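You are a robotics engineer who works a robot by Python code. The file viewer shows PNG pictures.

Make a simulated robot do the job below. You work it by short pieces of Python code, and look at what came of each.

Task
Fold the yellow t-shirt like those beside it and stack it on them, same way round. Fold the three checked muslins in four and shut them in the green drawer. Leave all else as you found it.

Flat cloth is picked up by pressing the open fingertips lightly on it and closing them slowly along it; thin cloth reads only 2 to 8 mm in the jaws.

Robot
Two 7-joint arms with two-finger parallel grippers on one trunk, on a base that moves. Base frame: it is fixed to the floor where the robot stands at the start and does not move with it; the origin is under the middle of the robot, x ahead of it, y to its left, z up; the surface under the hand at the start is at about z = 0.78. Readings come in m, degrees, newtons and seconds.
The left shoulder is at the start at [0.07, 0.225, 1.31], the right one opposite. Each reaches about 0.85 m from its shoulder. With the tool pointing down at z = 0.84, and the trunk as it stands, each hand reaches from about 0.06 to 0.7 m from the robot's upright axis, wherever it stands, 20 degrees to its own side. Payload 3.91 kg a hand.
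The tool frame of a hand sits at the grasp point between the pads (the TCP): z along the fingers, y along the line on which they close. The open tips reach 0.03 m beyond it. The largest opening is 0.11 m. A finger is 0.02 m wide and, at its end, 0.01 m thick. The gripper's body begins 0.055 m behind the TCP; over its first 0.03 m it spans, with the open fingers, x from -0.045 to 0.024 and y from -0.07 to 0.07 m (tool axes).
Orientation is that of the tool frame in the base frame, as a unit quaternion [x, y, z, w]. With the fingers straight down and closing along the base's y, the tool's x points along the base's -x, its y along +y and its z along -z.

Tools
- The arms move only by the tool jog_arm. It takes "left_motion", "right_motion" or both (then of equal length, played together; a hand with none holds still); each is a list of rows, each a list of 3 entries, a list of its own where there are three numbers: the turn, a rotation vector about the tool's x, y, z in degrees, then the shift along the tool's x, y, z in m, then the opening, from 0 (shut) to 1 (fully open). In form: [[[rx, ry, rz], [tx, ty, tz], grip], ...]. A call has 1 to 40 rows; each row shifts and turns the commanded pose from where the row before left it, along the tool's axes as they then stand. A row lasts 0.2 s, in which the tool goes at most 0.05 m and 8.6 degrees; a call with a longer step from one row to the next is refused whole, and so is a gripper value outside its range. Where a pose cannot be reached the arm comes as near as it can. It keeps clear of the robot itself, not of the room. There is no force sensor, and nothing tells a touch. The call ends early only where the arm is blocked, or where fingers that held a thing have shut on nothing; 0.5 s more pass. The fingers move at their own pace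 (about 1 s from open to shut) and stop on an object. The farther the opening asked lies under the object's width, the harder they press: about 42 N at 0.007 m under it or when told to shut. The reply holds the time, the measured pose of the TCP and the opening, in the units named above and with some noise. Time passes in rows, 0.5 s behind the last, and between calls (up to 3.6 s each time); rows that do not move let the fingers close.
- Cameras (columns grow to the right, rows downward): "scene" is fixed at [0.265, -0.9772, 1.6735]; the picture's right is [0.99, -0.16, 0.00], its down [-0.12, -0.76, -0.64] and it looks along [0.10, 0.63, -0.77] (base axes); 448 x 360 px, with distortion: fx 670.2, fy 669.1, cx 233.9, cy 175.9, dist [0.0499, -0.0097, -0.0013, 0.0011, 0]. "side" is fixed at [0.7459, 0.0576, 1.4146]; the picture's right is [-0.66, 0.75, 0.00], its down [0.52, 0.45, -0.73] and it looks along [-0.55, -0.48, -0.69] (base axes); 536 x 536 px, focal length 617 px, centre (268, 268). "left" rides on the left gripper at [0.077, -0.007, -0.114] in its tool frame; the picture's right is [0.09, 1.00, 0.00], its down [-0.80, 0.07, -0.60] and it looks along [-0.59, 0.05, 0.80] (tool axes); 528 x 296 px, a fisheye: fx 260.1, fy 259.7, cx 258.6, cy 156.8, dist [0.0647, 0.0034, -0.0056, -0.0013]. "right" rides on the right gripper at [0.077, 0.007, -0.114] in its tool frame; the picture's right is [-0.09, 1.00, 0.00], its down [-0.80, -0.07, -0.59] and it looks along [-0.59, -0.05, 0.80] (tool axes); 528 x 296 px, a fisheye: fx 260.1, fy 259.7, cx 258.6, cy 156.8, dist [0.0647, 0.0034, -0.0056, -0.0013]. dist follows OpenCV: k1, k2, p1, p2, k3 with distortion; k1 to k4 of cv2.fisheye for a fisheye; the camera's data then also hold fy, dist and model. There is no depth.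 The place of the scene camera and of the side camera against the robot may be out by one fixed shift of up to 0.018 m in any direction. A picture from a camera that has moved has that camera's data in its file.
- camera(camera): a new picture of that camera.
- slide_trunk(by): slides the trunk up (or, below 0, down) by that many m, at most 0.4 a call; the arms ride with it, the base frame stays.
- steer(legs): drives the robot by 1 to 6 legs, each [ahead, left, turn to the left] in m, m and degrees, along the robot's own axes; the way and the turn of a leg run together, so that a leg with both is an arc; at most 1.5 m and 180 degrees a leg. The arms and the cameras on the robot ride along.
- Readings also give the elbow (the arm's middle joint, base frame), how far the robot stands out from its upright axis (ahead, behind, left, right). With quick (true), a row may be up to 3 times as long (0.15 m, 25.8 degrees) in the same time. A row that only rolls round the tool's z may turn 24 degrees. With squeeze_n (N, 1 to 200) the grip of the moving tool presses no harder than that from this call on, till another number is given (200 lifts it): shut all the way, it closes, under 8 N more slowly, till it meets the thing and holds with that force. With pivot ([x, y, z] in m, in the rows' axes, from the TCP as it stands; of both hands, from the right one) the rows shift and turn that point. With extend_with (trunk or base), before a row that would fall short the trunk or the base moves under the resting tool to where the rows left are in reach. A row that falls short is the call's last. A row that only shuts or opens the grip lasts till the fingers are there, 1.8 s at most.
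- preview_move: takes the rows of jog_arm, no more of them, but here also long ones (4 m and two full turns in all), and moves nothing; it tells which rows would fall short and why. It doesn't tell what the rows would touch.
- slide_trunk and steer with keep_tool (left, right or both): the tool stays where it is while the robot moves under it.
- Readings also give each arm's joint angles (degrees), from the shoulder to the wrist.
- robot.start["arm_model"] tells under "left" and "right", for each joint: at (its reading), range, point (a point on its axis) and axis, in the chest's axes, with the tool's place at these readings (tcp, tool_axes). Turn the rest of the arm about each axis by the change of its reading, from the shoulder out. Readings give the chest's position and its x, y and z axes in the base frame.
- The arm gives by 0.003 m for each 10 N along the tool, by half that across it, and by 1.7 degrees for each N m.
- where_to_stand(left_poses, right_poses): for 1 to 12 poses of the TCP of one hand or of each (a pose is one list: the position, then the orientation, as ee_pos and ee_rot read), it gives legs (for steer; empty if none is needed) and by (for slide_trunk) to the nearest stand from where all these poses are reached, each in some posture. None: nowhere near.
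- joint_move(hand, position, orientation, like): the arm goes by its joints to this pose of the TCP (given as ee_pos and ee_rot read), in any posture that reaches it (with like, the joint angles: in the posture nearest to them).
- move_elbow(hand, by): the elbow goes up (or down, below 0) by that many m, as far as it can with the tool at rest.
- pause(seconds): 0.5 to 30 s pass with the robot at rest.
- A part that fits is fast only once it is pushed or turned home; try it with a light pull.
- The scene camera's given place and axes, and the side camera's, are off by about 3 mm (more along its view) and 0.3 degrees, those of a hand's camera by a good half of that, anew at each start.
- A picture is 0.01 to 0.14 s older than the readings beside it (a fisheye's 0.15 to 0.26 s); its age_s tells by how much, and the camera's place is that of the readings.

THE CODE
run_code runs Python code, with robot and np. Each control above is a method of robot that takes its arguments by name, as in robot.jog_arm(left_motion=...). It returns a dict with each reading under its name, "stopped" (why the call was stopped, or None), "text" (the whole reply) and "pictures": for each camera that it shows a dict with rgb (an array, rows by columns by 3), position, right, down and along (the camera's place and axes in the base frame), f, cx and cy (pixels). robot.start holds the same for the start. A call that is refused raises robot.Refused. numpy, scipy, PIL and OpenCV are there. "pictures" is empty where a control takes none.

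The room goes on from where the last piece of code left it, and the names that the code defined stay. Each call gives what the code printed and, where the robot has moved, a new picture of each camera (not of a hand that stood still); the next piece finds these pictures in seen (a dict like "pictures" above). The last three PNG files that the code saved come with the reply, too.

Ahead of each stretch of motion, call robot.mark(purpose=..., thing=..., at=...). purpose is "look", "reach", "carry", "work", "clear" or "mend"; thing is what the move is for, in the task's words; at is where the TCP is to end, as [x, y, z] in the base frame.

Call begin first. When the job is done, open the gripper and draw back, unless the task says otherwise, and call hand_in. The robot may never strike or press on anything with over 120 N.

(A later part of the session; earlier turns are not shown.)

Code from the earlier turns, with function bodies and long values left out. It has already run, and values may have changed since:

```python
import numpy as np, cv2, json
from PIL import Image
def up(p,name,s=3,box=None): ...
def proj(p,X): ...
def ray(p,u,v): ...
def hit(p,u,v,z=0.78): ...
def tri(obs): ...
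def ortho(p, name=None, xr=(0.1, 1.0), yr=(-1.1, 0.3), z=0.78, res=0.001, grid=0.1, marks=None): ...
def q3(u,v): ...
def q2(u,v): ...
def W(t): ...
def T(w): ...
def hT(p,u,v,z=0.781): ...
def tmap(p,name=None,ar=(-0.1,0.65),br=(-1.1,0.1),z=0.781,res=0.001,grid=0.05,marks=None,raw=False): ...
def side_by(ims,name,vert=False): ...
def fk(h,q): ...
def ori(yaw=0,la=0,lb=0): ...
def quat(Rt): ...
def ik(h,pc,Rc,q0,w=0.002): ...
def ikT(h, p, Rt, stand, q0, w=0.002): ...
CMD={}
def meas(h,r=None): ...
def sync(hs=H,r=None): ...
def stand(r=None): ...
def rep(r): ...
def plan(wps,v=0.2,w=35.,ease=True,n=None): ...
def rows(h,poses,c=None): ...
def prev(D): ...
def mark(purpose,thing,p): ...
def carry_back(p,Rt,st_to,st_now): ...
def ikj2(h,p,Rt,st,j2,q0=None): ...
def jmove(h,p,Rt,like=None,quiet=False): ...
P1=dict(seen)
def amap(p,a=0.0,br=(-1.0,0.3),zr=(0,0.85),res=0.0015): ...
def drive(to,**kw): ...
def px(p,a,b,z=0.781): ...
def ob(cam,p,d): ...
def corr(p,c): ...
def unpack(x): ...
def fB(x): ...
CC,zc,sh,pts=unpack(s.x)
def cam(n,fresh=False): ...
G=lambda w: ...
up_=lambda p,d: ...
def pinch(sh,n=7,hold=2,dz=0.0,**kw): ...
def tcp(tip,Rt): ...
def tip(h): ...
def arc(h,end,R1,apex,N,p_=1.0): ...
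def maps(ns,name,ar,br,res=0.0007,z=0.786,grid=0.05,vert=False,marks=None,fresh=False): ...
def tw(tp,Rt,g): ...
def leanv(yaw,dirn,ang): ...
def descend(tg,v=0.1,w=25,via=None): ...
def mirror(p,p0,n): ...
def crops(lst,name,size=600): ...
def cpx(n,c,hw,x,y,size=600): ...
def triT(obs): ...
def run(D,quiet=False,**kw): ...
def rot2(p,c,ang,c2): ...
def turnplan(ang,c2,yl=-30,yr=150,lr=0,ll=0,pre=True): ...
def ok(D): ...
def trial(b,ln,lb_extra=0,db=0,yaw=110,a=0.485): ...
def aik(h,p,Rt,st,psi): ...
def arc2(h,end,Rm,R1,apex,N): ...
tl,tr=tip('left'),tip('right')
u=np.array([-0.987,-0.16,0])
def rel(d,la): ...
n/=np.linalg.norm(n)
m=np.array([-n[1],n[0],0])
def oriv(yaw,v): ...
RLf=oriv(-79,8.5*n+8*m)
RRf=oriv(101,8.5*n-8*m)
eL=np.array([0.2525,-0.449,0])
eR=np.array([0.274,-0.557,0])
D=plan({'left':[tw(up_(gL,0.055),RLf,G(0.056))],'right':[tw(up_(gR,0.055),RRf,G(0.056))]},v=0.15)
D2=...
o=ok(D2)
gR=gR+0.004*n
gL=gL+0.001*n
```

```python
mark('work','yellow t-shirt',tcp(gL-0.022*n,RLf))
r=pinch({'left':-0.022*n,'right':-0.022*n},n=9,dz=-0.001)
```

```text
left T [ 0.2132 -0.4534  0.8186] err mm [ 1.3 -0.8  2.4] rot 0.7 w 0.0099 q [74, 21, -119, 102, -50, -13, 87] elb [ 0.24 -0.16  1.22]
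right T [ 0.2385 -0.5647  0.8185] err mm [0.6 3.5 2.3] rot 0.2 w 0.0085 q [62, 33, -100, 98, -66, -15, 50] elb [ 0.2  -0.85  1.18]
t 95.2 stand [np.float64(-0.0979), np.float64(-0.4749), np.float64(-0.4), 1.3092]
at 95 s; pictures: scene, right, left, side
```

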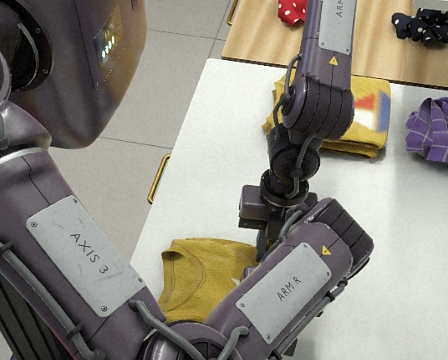

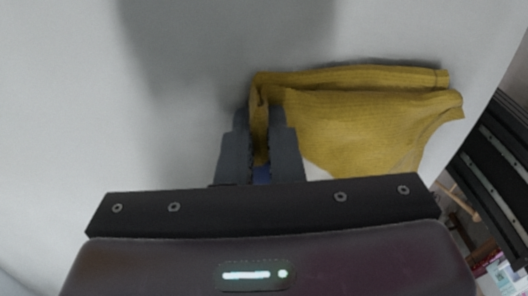

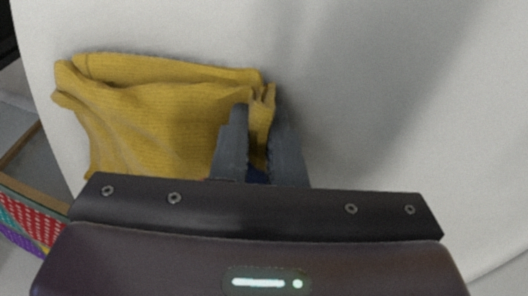

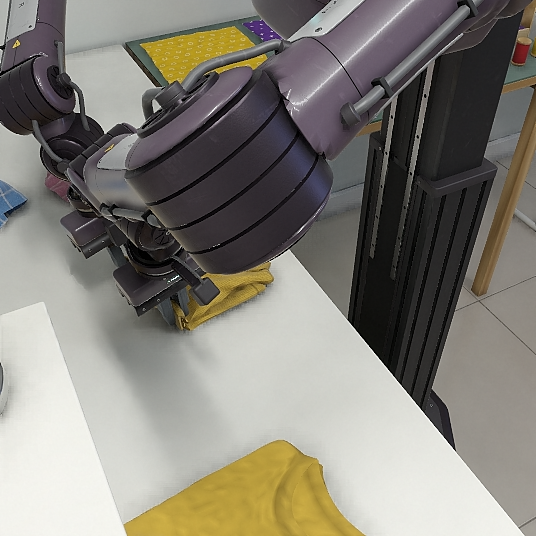

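```python
tl,tr=tip('left'),tip('right'); print(tl,tr,np.linalg.norm(tl-tr))
sp=0.056
RLc=ori(-90,-22,8); RRc=ori(90,-22,-8)
D=plan({'left':[tw(tl+[0.002,0,0.05],ori(-80,0,9),0),tw([0.25,-0.445,0.94],ori(-86,-12,8),0),tw([0.30,-0.485+sp,1.02],RLc,0)],
        'right':[tw(tr+[0.002,0,0.05],ori(100,0,-7),0),tw([0.257,-0.556,0.94],ori(94,-12,-8),0),tw([0.30,-0.485-sp,1.02],RRc,0)]},v=0.1)
o=ok(D); print(o)
if o[0]:
    mark('carry','yellow t-shirt',D['left'][-1][0]); r=run(D)
```

```text
[ 0.20832262 -0.457565    0.7868    ] [ 0.23276778 -0.564994    0.7868    ] 0.1101751142055398
(True, 'every row is in reach')
left T [ 0.2895 -0.425   1.0473] err mm [ 0.7 -0.  -0.2] rot 0.3 w 0.0094 q [104, 31, -106, 131, -71, -20, 98] elb [ 0.23 -0.12  1.37]
right T [ 0.2879 -0.543   1.048 ] err mm [-0.9  2.1  0.5] rot 0.3 w 0.008 q [101, 34, -104, 132, -73, -21, 95] elb [ 0.22 -0.86  1.36]
t 100.8 stand [np.float64(-0.0979), np.float64(-0.4749), np.float64(-0.4), 1.3105]
at 101 s; pictures: scene, right, left, side
```

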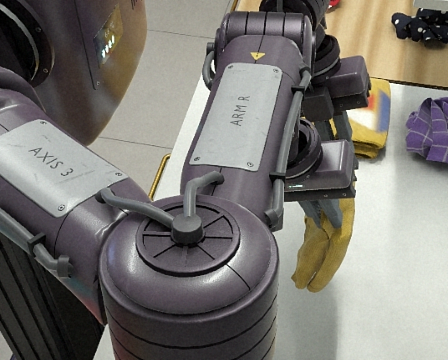

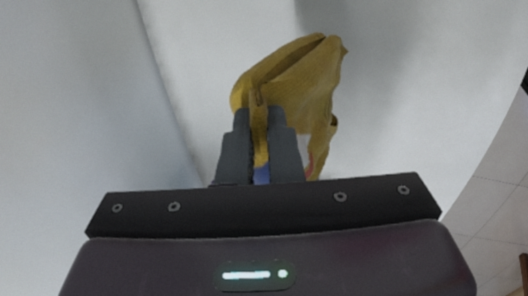

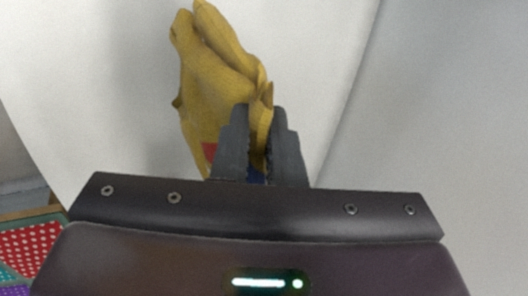

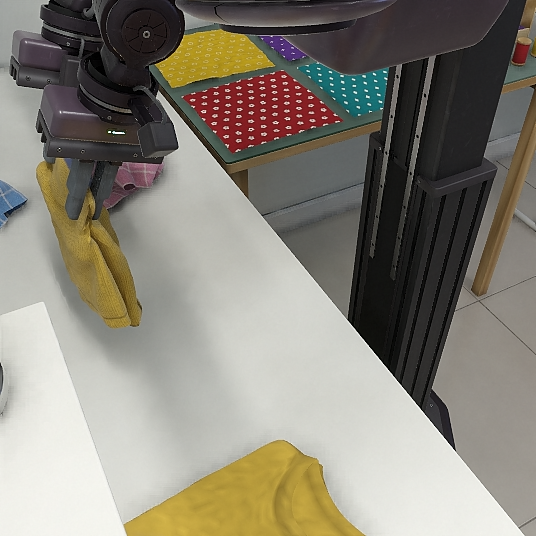

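```python
sd_,sc_,l_,r_=[cam(k) for k in('side','scene','left','right')]
print('hem L',triT([(sd_,108,326),(l_,197,1)]))
print('collar L',triT([(sd_,138,326),(l_,183,10)]))
print('hem R',triT([(sc_,315,292),(r_,322,33)]))
print('collar R',triT([(sc_,298,288),(r_,338,37)]))
print('collar tip R',triT([(sc_,293,278),(r_,347,52)]))
side_by([Image.fromarray(seen['side']['rgb'][150:340,10:200]).resize((760,760),Image.BICUBIC),Image.fromarray(seen['scene']['rgb'][170:310,250:390]).resize((760,760),Image.BICUBIC)],'b.png')
```

```text
hem L (array([ 0.2964, -0.392 ,  0.881 ]), array([0.0108, 0.0108]))
collar L (array([ 0.2738, -0.4001,  0.8619]), array([0.0014, 0.0014]))
hem R (array([ 0.2902, -0.5419,  0.8514]), array([0.0037, 0.0037]))
collar R (array([ 0.2687, -0.5428,  0.8584]), array([0.0005, 0.0005]))
collar tip R (array([ 0.2587, -0.5224,  0.8487]), array([0.0008, 0.0008]))
at 101 s; pictures: b.png
```

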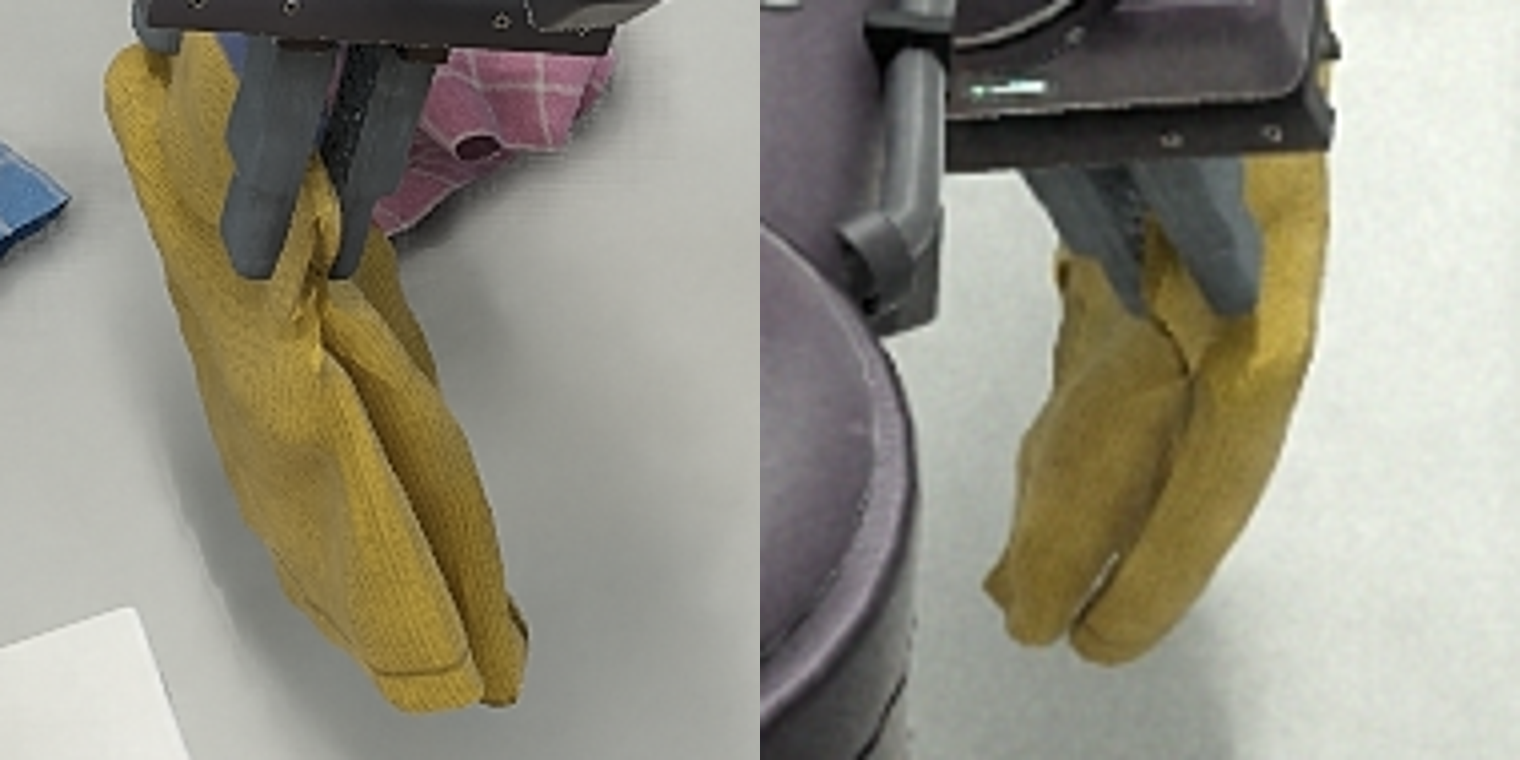

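```python
mark('carry','yellow t-shirt',[0.13,-0.075,1.047])
r=drive([-0.27,-0.135,0])
side_by([tmap(corr(P1[k],CC[k]),ar=(0.1,0.42),br=(-0.26,0.04),z=0.816,res=0.0006,grid=0.02) for k in('scene','side','right')],'a.png')
```

```text
left T [ 0.1171 -0.0832  1.0478] err mm [0. 0. 0.] rot 0.0 w 0.0094 q [104, 31, -106, 131, -71, -20, 98] elb [0.06 0.23 1.37]
right T [ 0.1173 -0.2017  1.0481] err mm [0. 0. 0.] rot 0.0 w 0.008 q [101, 35, -104, 132, -73, -21, 95] elb [ 0.05 -0.52  1.36]
t 104.3 stand [np.float64(-0.2737), np.float64(-0.1365), np.float64(0.3), 1.3105]
at 104 s; pictures: scene, right, left, side, a.png
```

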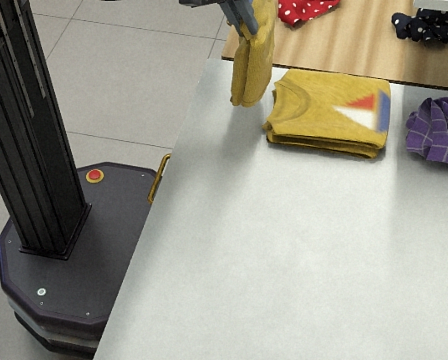

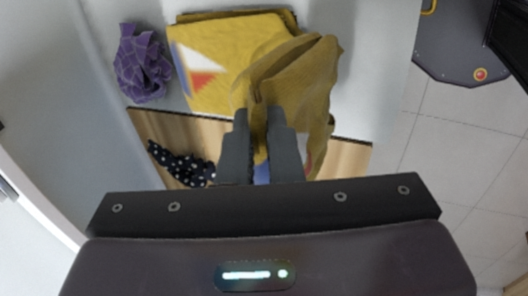

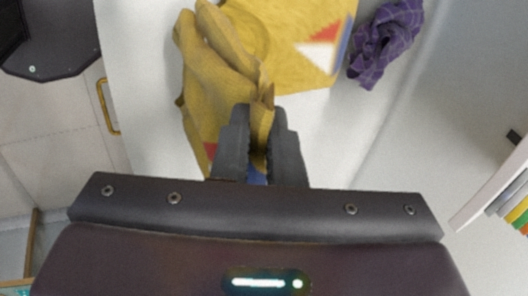

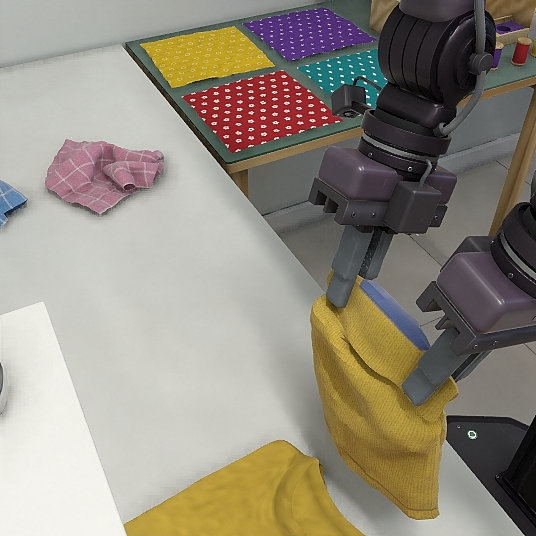

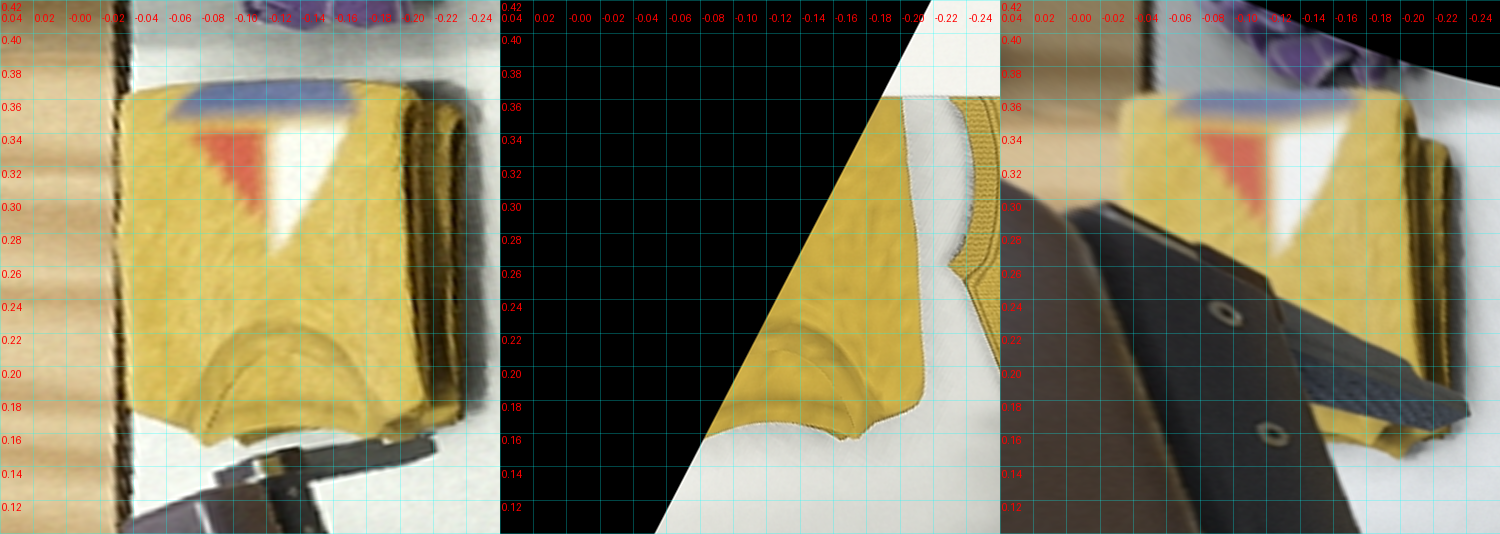

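```python
path=[(0.175,-0.133,0.99,-22),(0.20,-0.132,0.966,-20),(0.265,-0.127,0.90,-18),(0.313,-0.124,0.852,-16),(0.326,-0.123,0.836,-16)]
D=plan({'left':[tw([a,b+sp,z],ori(-90,la,8),0) for a,b,z,la in path],'right':[tw([a,b-sp,z],ori(90,la,-8),0) for a,b,z,la in path]},v=0.08)
o=ok(D); print(o)
if o[0]:
    mark('carry','yellow t-shirt',D['left'][-1][0]); r=run(D)
    maps(['scene','left','right'],'a.png',(0.1,0.42),(-0.26,0.04),res=0.0006,z=0.828,grid=0.02,fresh=True)
```

```text
(True, 'every row is in reach')
left T [ 0.3167 -0.0638  0.8646] err mm [-1.1 -0.9  0.1] rot 0.3 w 0.0094 q [82, 18, -116, 71, -44, -7, 54] elb [0.08 0.17 1.26]
right T [ 0.3179 -0.184   0.8648] err mm [ 0.2 -0.9  0.3] rot 0.3 w 0.008 q [79, 16, -112, 68, -46, -9, 53] elb [ 0.09 -0.42  1.25]
t 109.5 stand [np.float64(-0.2737), np.float64(-0.1365), np.float64(0.3), 1.3138]
at 110 s; pictures: scene, right, left, side, a.png
```

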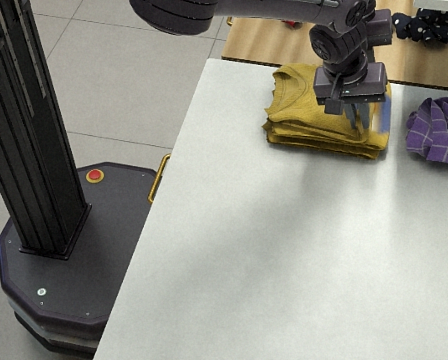

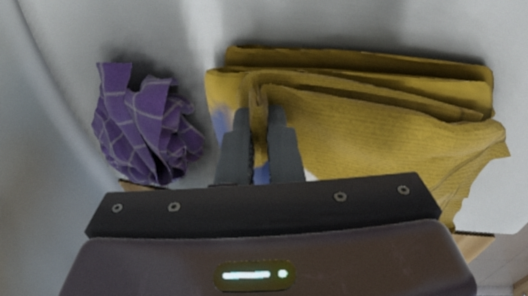

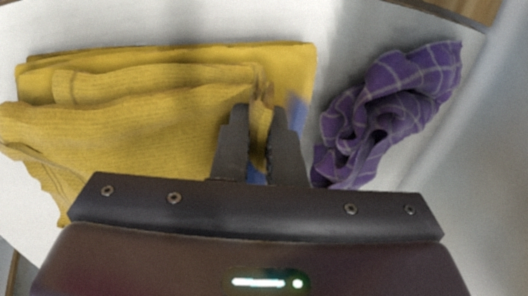

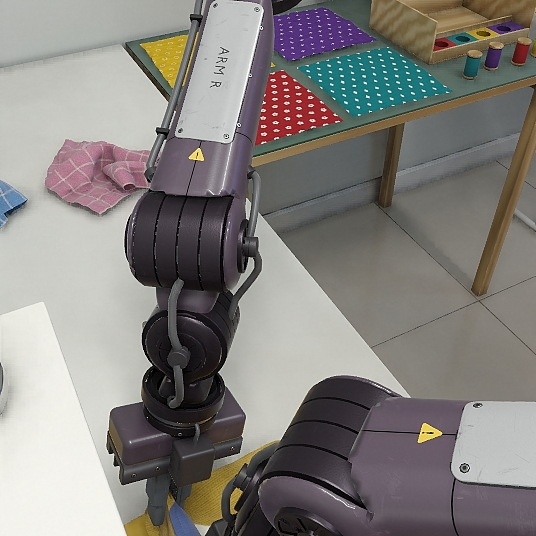

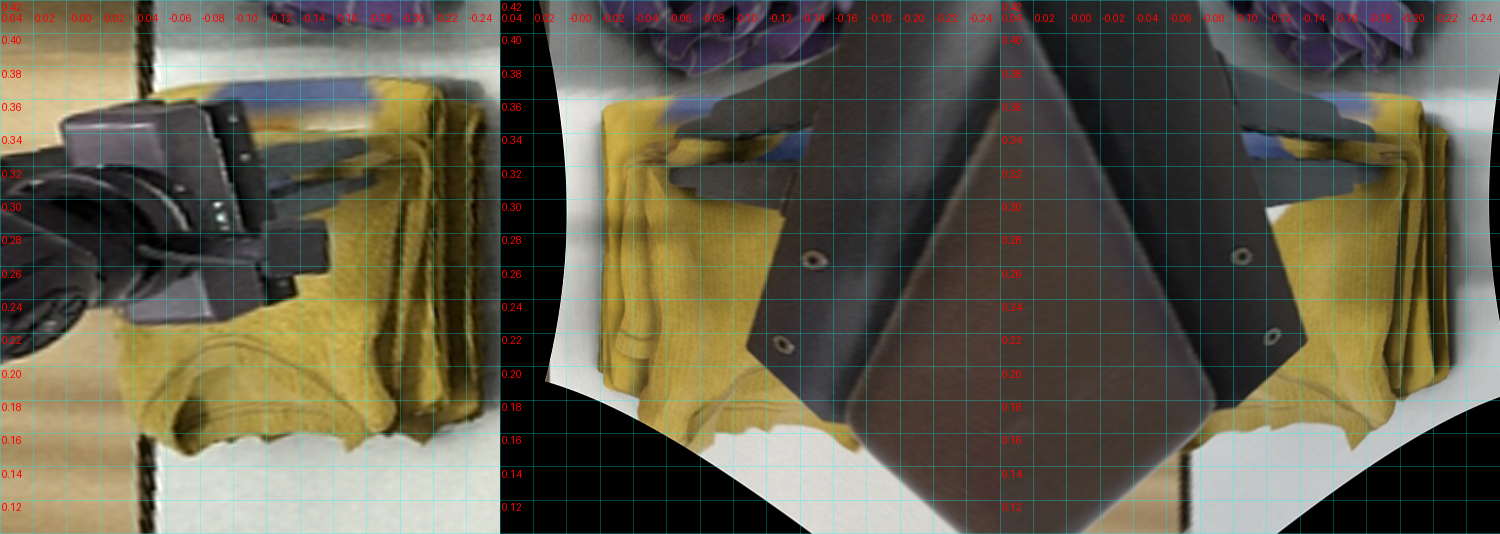

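```python
path=[(0.334,0.837,-17,0.028),(0.352,0.840,-21,0.034),(0.370,0.845,-25,0.034),(0.362,0.875,-27,0.034),(0.27,0.91,-25,0.04),(0.16,0.93,-15,0.05)]
D=plan({'left':[tw([a,-0.123+sp+(0.05 if a<0.2 else 0),z],ori(-90,la,8),G(w)) for a,z,la,w in path],'right':[tw([a,-0.123-sp-(0.06 if a<0.2 else 0),z],ori(90,la,-8),G(w)) for a,z,la,w in path]},v=0.09,w=15)
for h in D: D[h]=[(CMD[h][0],CMD[h][1],G(0.02))]+[(p,Rt,max(g,G(0.022))) for p,Rt,g in D[h]]
o=ok(D); print(o)
if o[0]:
    mark('clear','yellow t-shirt',D['left'][-1][0]); r=run(D)
    maps(['scene','left','right'],'a.png',(0.1,0.42),(-0.26,0.04),res=0.0006,z=0.835,grid=0.02,fresh=True)
```

```text
(True, 'every row is in reach')
left T [ 0.1514 -0.0131  0.9586] err mm [-0.8 -0.2 -0.1] rot 0.2 w 0.0496 q [95, 44, -116, 121, -56, -20, 70] elb [0.02 0.29 1.32]
right T [ 0.1528 -0.2445  0.9589] err mm [ 0.5 -1.4  0.2] rot 0.1 w 0.0501 q [92, 42, -112, 119, -59, -22, 73] elb [ 0.03 -0.55  1.31]
t 121.8 stand [np.float64(-0.2737), np.float64(-0.1365), np.float64(0.3), 1.3086]
at 122 s; pictures: scene, right, left, side, a.png
```

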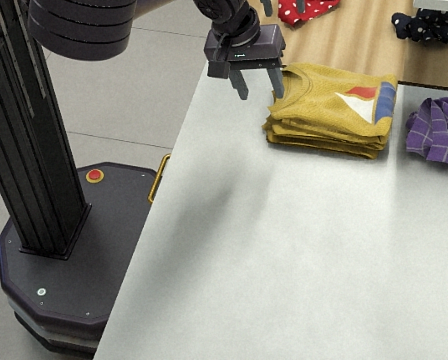

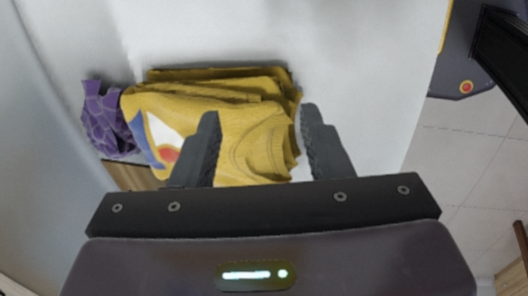

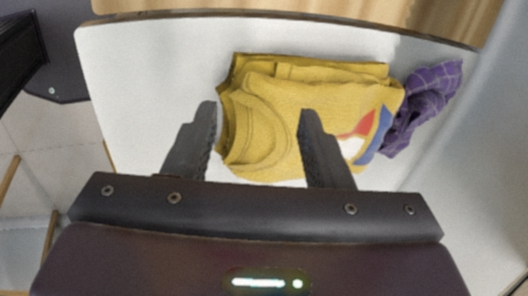

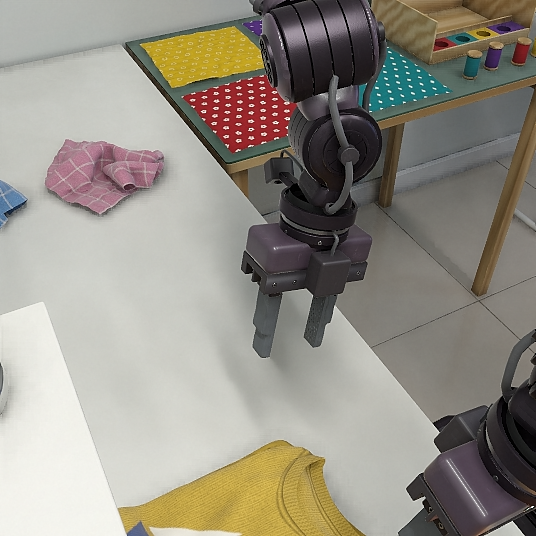

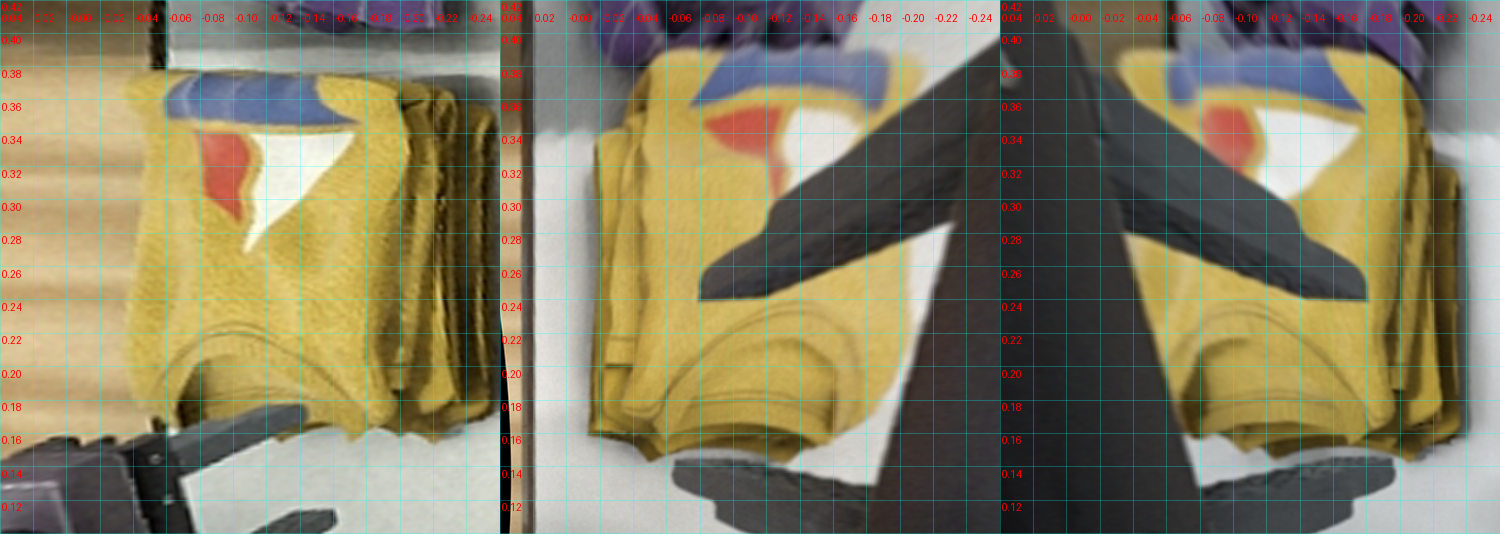

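```python
P3={k:cam(k) for k in('side','scene','left','right')}
up(seen['scene'],'a.png',7,(250,40,448,180)); up(seen['left'],'b.png',5,(200,20,500,200))
def pm(p,a,b,z): uv=proj(p,W([a,b,z])); return (p,uv[0],uv[1])
print('hull R corner',triT([pm(P3['scene'],0.3455,-0.177,.835),pm(P3['right'],0.352,-0.18,.835)]))
print('red corner',triT([pm(P3['scene'],0.342,-0.077,.835),pm(P3['left'],0.346,-0.082,.835)]))
print('neck',triT([pm(P3['scene'],0.227,-0.098,.835),pm(P3['left'],0.238,-0.137,.835),pm(P3['right'],0.238,-0.10,.835)]))
print('white top',triT([pm(P3['scene'],0.345,-0.108,.835),pm(P3['left'],0.356,-0.134,.835),pm(P3['right'],0.356,-0.112,.835)]))
```

```text
hull R corner (array([ 0.345 , -0.1846,  0.842 ]), array([0.0003, 0.0003]))
red corner (array([ 0.3423, -0.0798,  0.8379]), array([0.0005, 0.0005]))
neck (array([ 0.2282, -0.119 ,  0.8533]), array([0.0006, 0.0003, 0.0004]))
white top (array([ 0.3439, -0.1228,  0.8468]), array([0.0013, 0.0006, 0.0009]))
at 122 s; pictures: a.png, b.png
```

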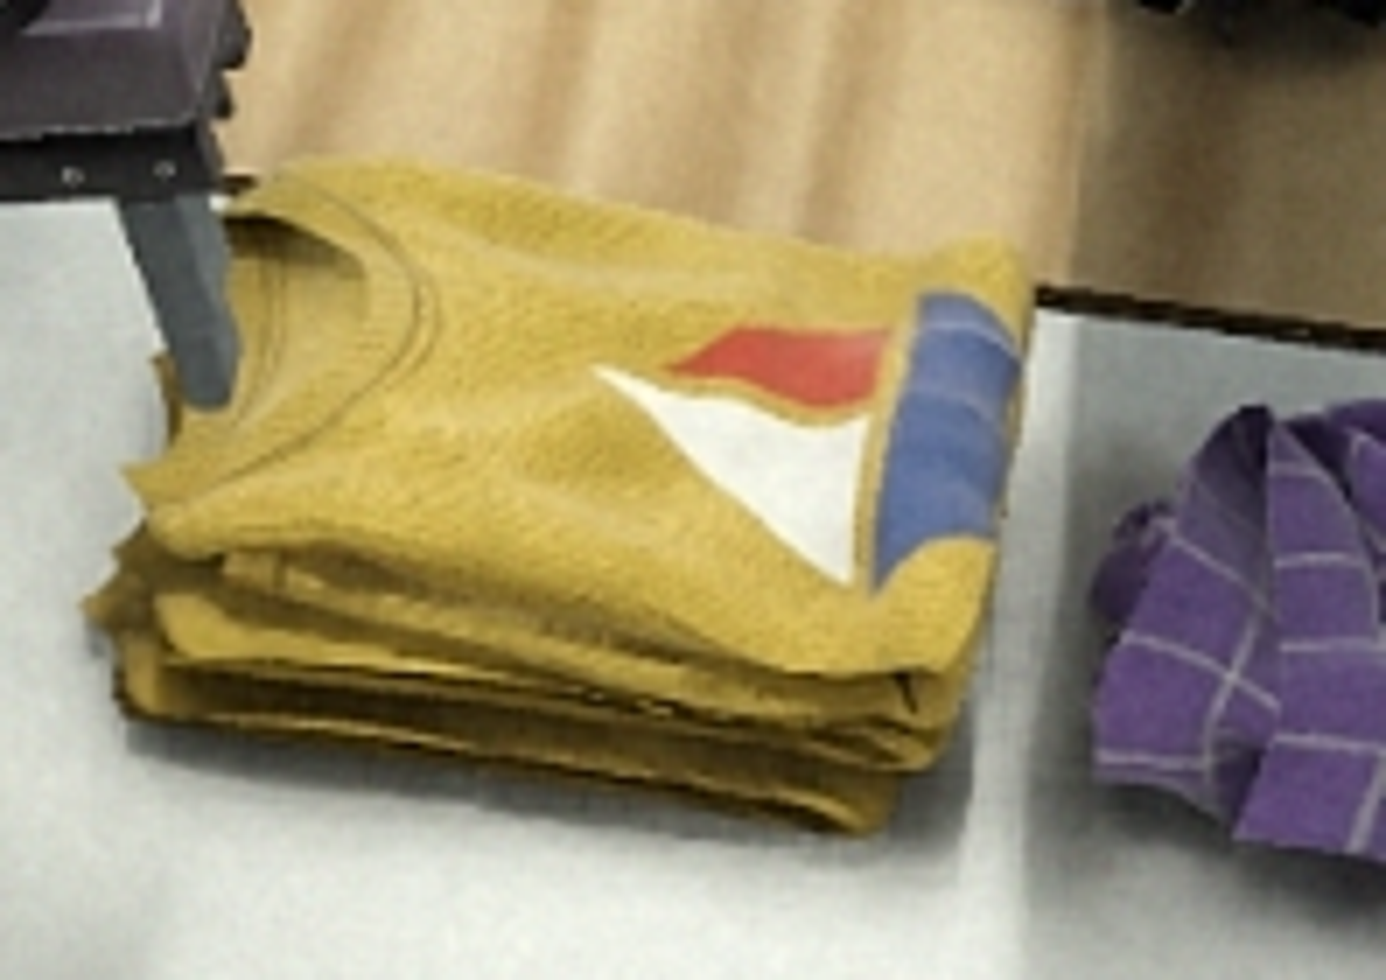

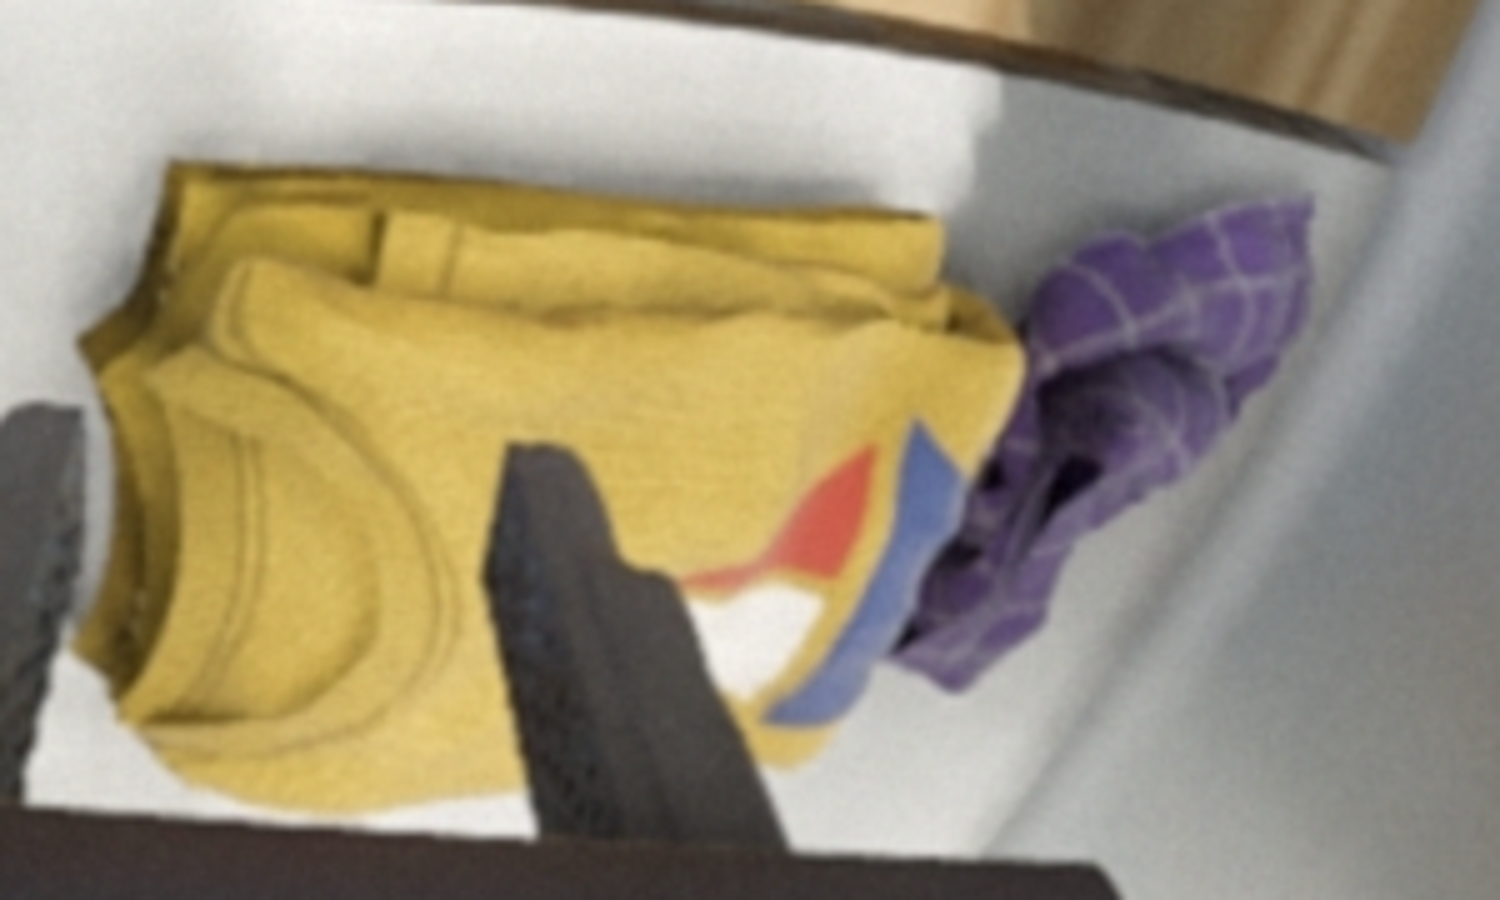

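```python
Rp=ori(90,0,0); c=np.array([0.262,-0.120,0.832])
D=plan({'right':[tw(c+[-0.02,-0.015,0.06],Rp,G(0.07)),tw(c+[0,0,0.03],Rp,G(0.07))],'left':[tw([0.10,0.06,0.94],ori(-90,-15,5),G(0.05)),tw([0.08,0.07,0.94],ori(-90,-15,5),G(0.05))]},v=0.14)
for d in (0.018,0.008,0.002,0,0.004,0.02,0.045): D['right'].append(tw(up_(c,d),Rp,G(0.07))); D['left'].append(D['left'][-1])
CMDb=dict(CMD); CMD['right']=D['right'][-1]; CMD['left']=D['left'][-1]
D2=plan({'right':[tw([0.23,-0.17,0.91],ori(90,-10,-5),G(0.05)),tw([0.19,-0.26,0.92],ori(90,-15,-8),G(0.04))]},v=0.15); CMD.update(CMDb)
D['right']+=D2['right']; D['left']+=[D['left'][-1]]*len(D2['right'])
o=ok(D); print(o)
if o[0]:
    mark('work','yellow t-shirt',up_(c,0.03)); r=run(D)
    maps(['scene','left','right'],'a.png',(0.1,0.42),(-0.26,0.04),res=0.0006,z=0.835,grid=0.02,fresh=True)
```

```text
(True, 'every row is in reach')
left T [0.0717 0.0715 0.9695] err mm [-0.6 -1.   0.6] rot 0.3 w 0.0496 q [100, 67, -124, 138, -59, -26, 63] elb [-0.07  0.36  1.32]
right T [ 0.183 -0.265  0.949] err mm [ 0.8 -0.8  0.3] rot 0.2 w 0.0407 q [92, 44, -114, 114, -55, -18, 65] elb [ 0.03 -0.56  1.31]
t 127.2 stand [np.float64(-0.2737), np.float64(-0.1365), np.float64(0.3), 1.3093]
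at 127 s; pictures: scene, right, left, side, a.png
```

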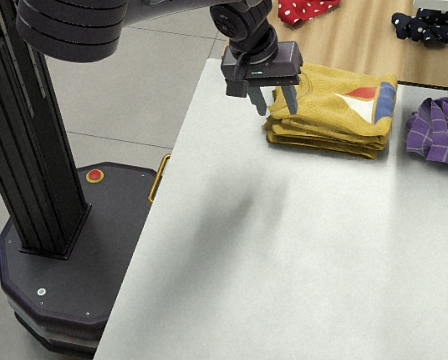

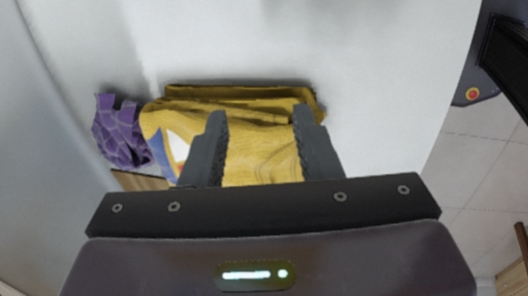

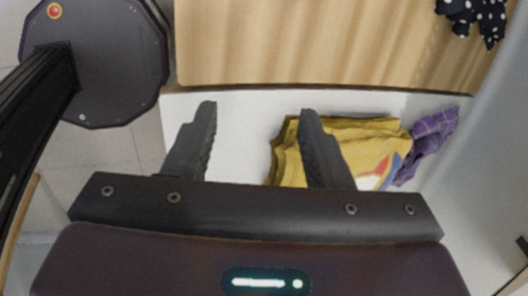

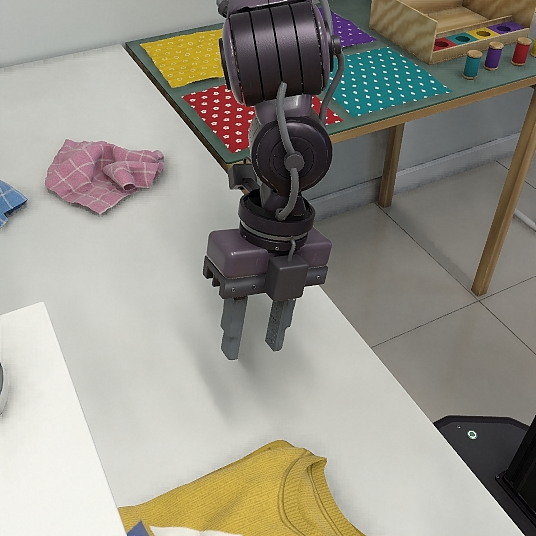

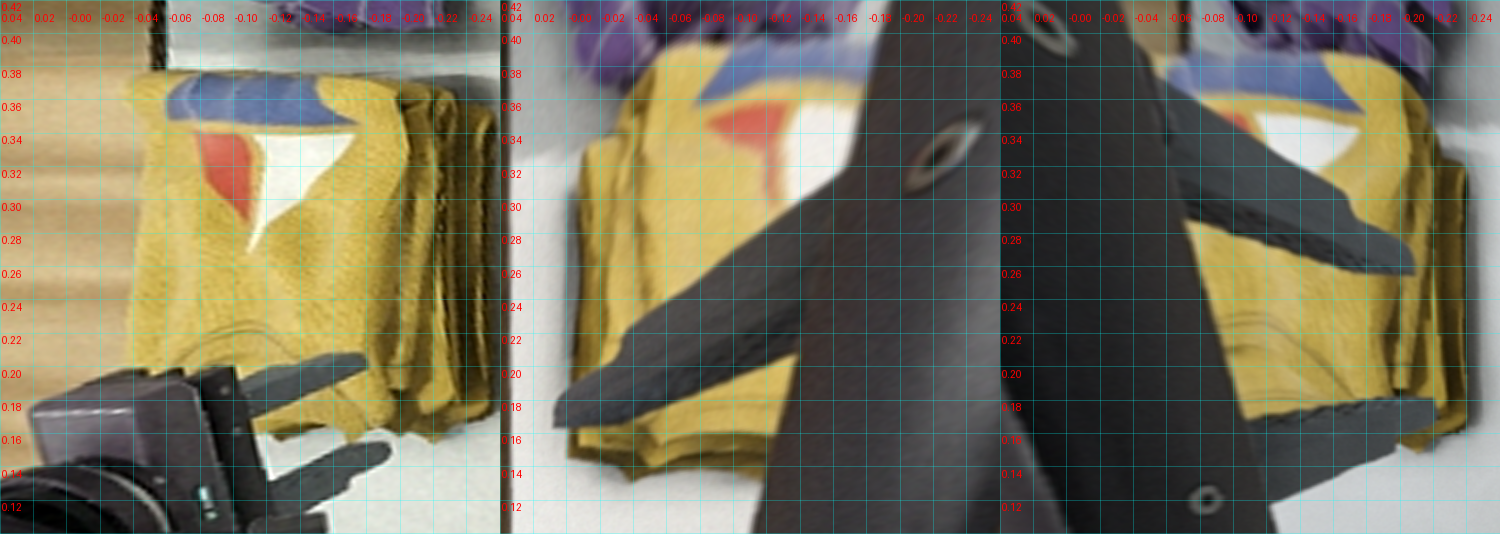

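```python
mark('reach','purple checked muslin',[0.33,-0.48,0.95])
r=drive([-0.14,-0.35,0])
RP=ori(85,-5,-25)
D=plan({'right':[tw([0.455,-0.27,0.86],RP,G(0.04))]},v=0.15)
o=ok(D); print(o)
if o[0]: r=run(D)
up(cam('right',True),'a.png',5,(100,0,400,200)); up(cam('scene',True),'b.png',10,(380,80,448,180))
```

```text
left T [ 0.2046 -0.1398  0.969 ] err mm [0. 0. 0.] rot 0.0 w 0.0496 q [100, 67, -124, 138, -59, -26, 63] elb [0.06 0.15 1.32]
right T [ 0.3128 -0.477   0.9487] err mm [0. 0. 0.] rot 0.0 w 0.0407 q [92, 44, -114, 114, -55, -18, 65] elb [ 0.16 -0.77  1.31]
t 129.6 stand [np.float64(-0.1379), np.float64(-0.3445), np.float64(-0.5), 1.3092]
(True, 'every row is in reach')
left T [ 0.2042 -0.1387  0.969 ] err mm [-0.4  1.   0. ] rot 0.1 w 0.0496 q [100, 67, -123, 138, -59, -26, 63] elb [0.06 0.15 1.32]
right T [ 0.4518 -0.2811  0.8869] err mm [-0.6  1.6 -0.2] rot 0.2 w 0.0407 q [77, 3, -107, 49, -45, 14, 57] elb [ 0.22 -0.57  1.24]
t 132.1 stand [np.float64(-0.1379), np.float64(-0.3445), np.float64(-0.5), 1.3079]
at 132 s; pictures: scene, right, left, side, a.png, b.png
```

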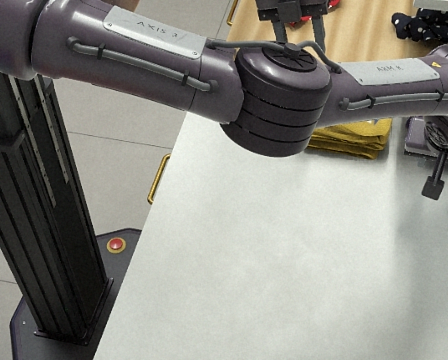

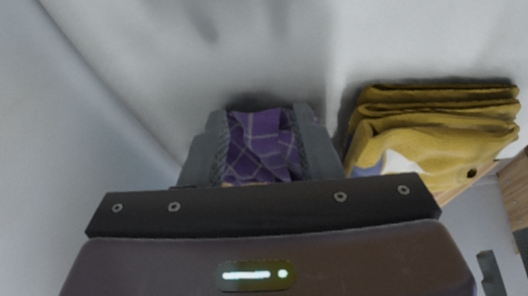

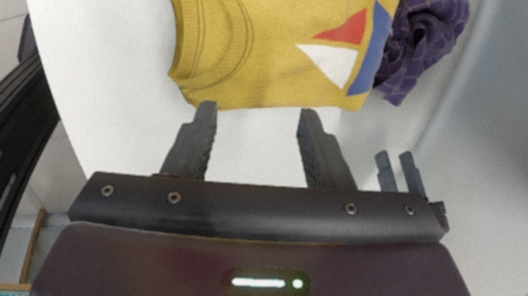

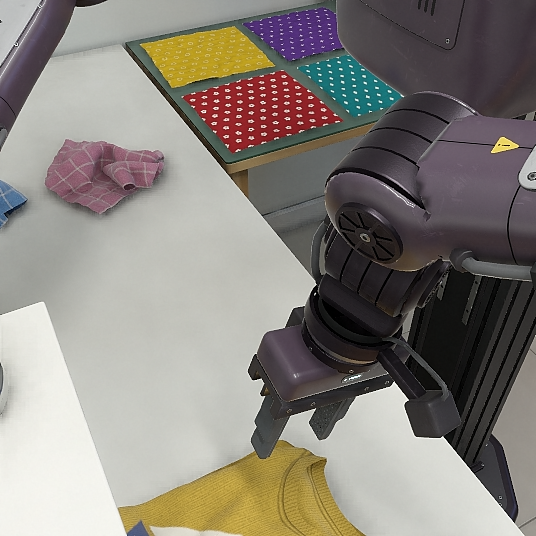

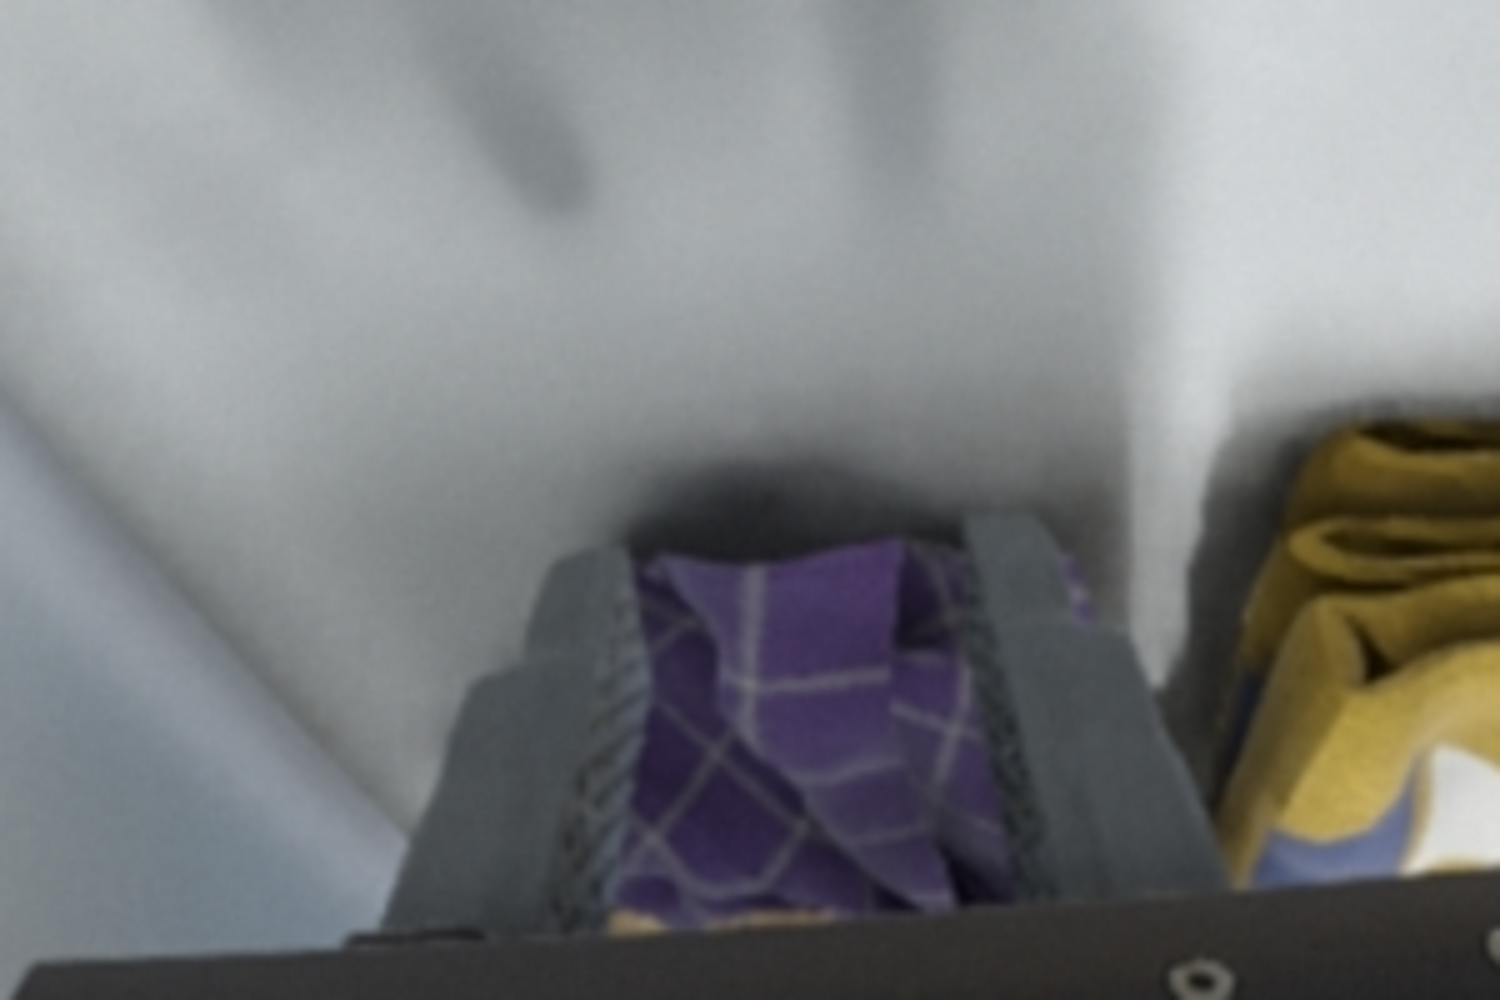

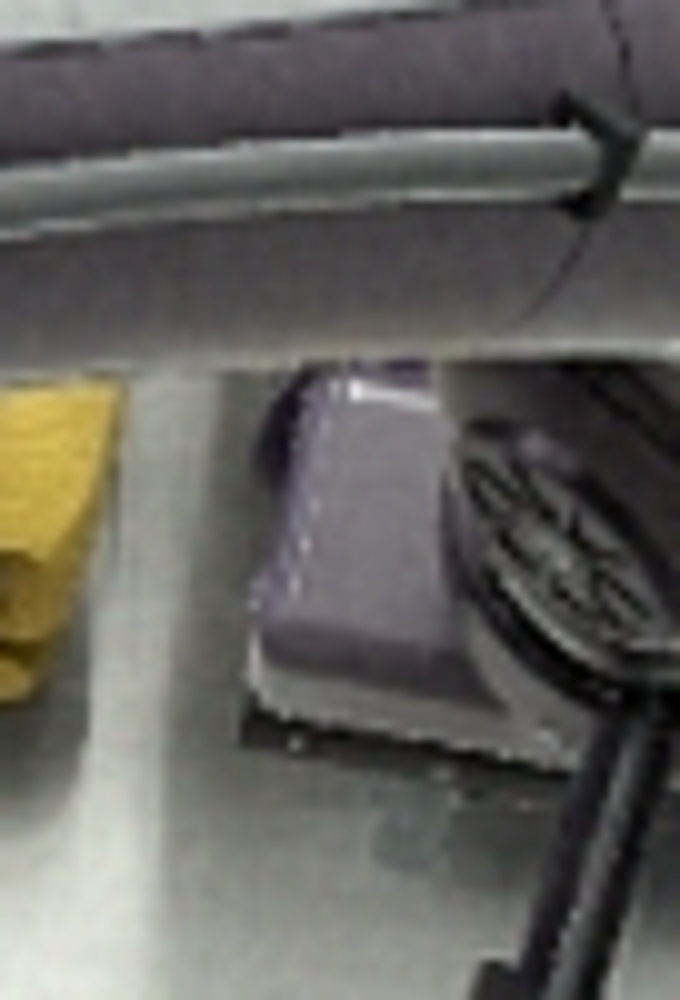

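```python
def qq(x,y,s,box): return box[0]+(x+.5)/s-.5, box[1]+(y+.5)/s-.5
rr=cam('right'); ll=cam('left')
A=(rr,*qq(902,540,5,(100,0))); B=(P3['scene'],*qq(1235,838,7,(250,40))); C=(ll,397,105)
print(triT([A,B]),triT([A,C]),triT([B,C]))
print('cross1',triT([(rr,*qq(888,675,5,(100,0))),(P3['scene'],*qq(1283,735,7,(250,40)))]))
print('cross2',triT([(rr,*qq(756,565,5,(100,0))),(P3['scene'],*qq(1352,852,7,(250,40)))]))
print('cross3',triT([(rr,*qq(748,686,5,(100,0))),(P3['scene'],*qq(1380,745,7,(250,40)))]))
up(ll,'a.png',8,(350,0,480,130))
```

```text
(array([ 0.445 , -0.1985,  0.7929]), array([0.0002, 0.0002])) (array([ 0.4518, -0.2128,  0.8149]), array([0.0114, 0.0114])) (array([ 0.4493, -0.2116,  0.8178]), array([0.011, 0.011]))
cross1 (array([ 0.4511, -0.181 ,  0.8135]), array([0.0004, 0.0004]))
cross2 (array([ 0.4724, -0.2053,  0.8012]), array([0.0009, 0.0009]))
cross3 (array([ 0.4777, -0.1781,  0.8116]), array([0.0026, 0.0026]))
at 132 s; pictures: a.png
```

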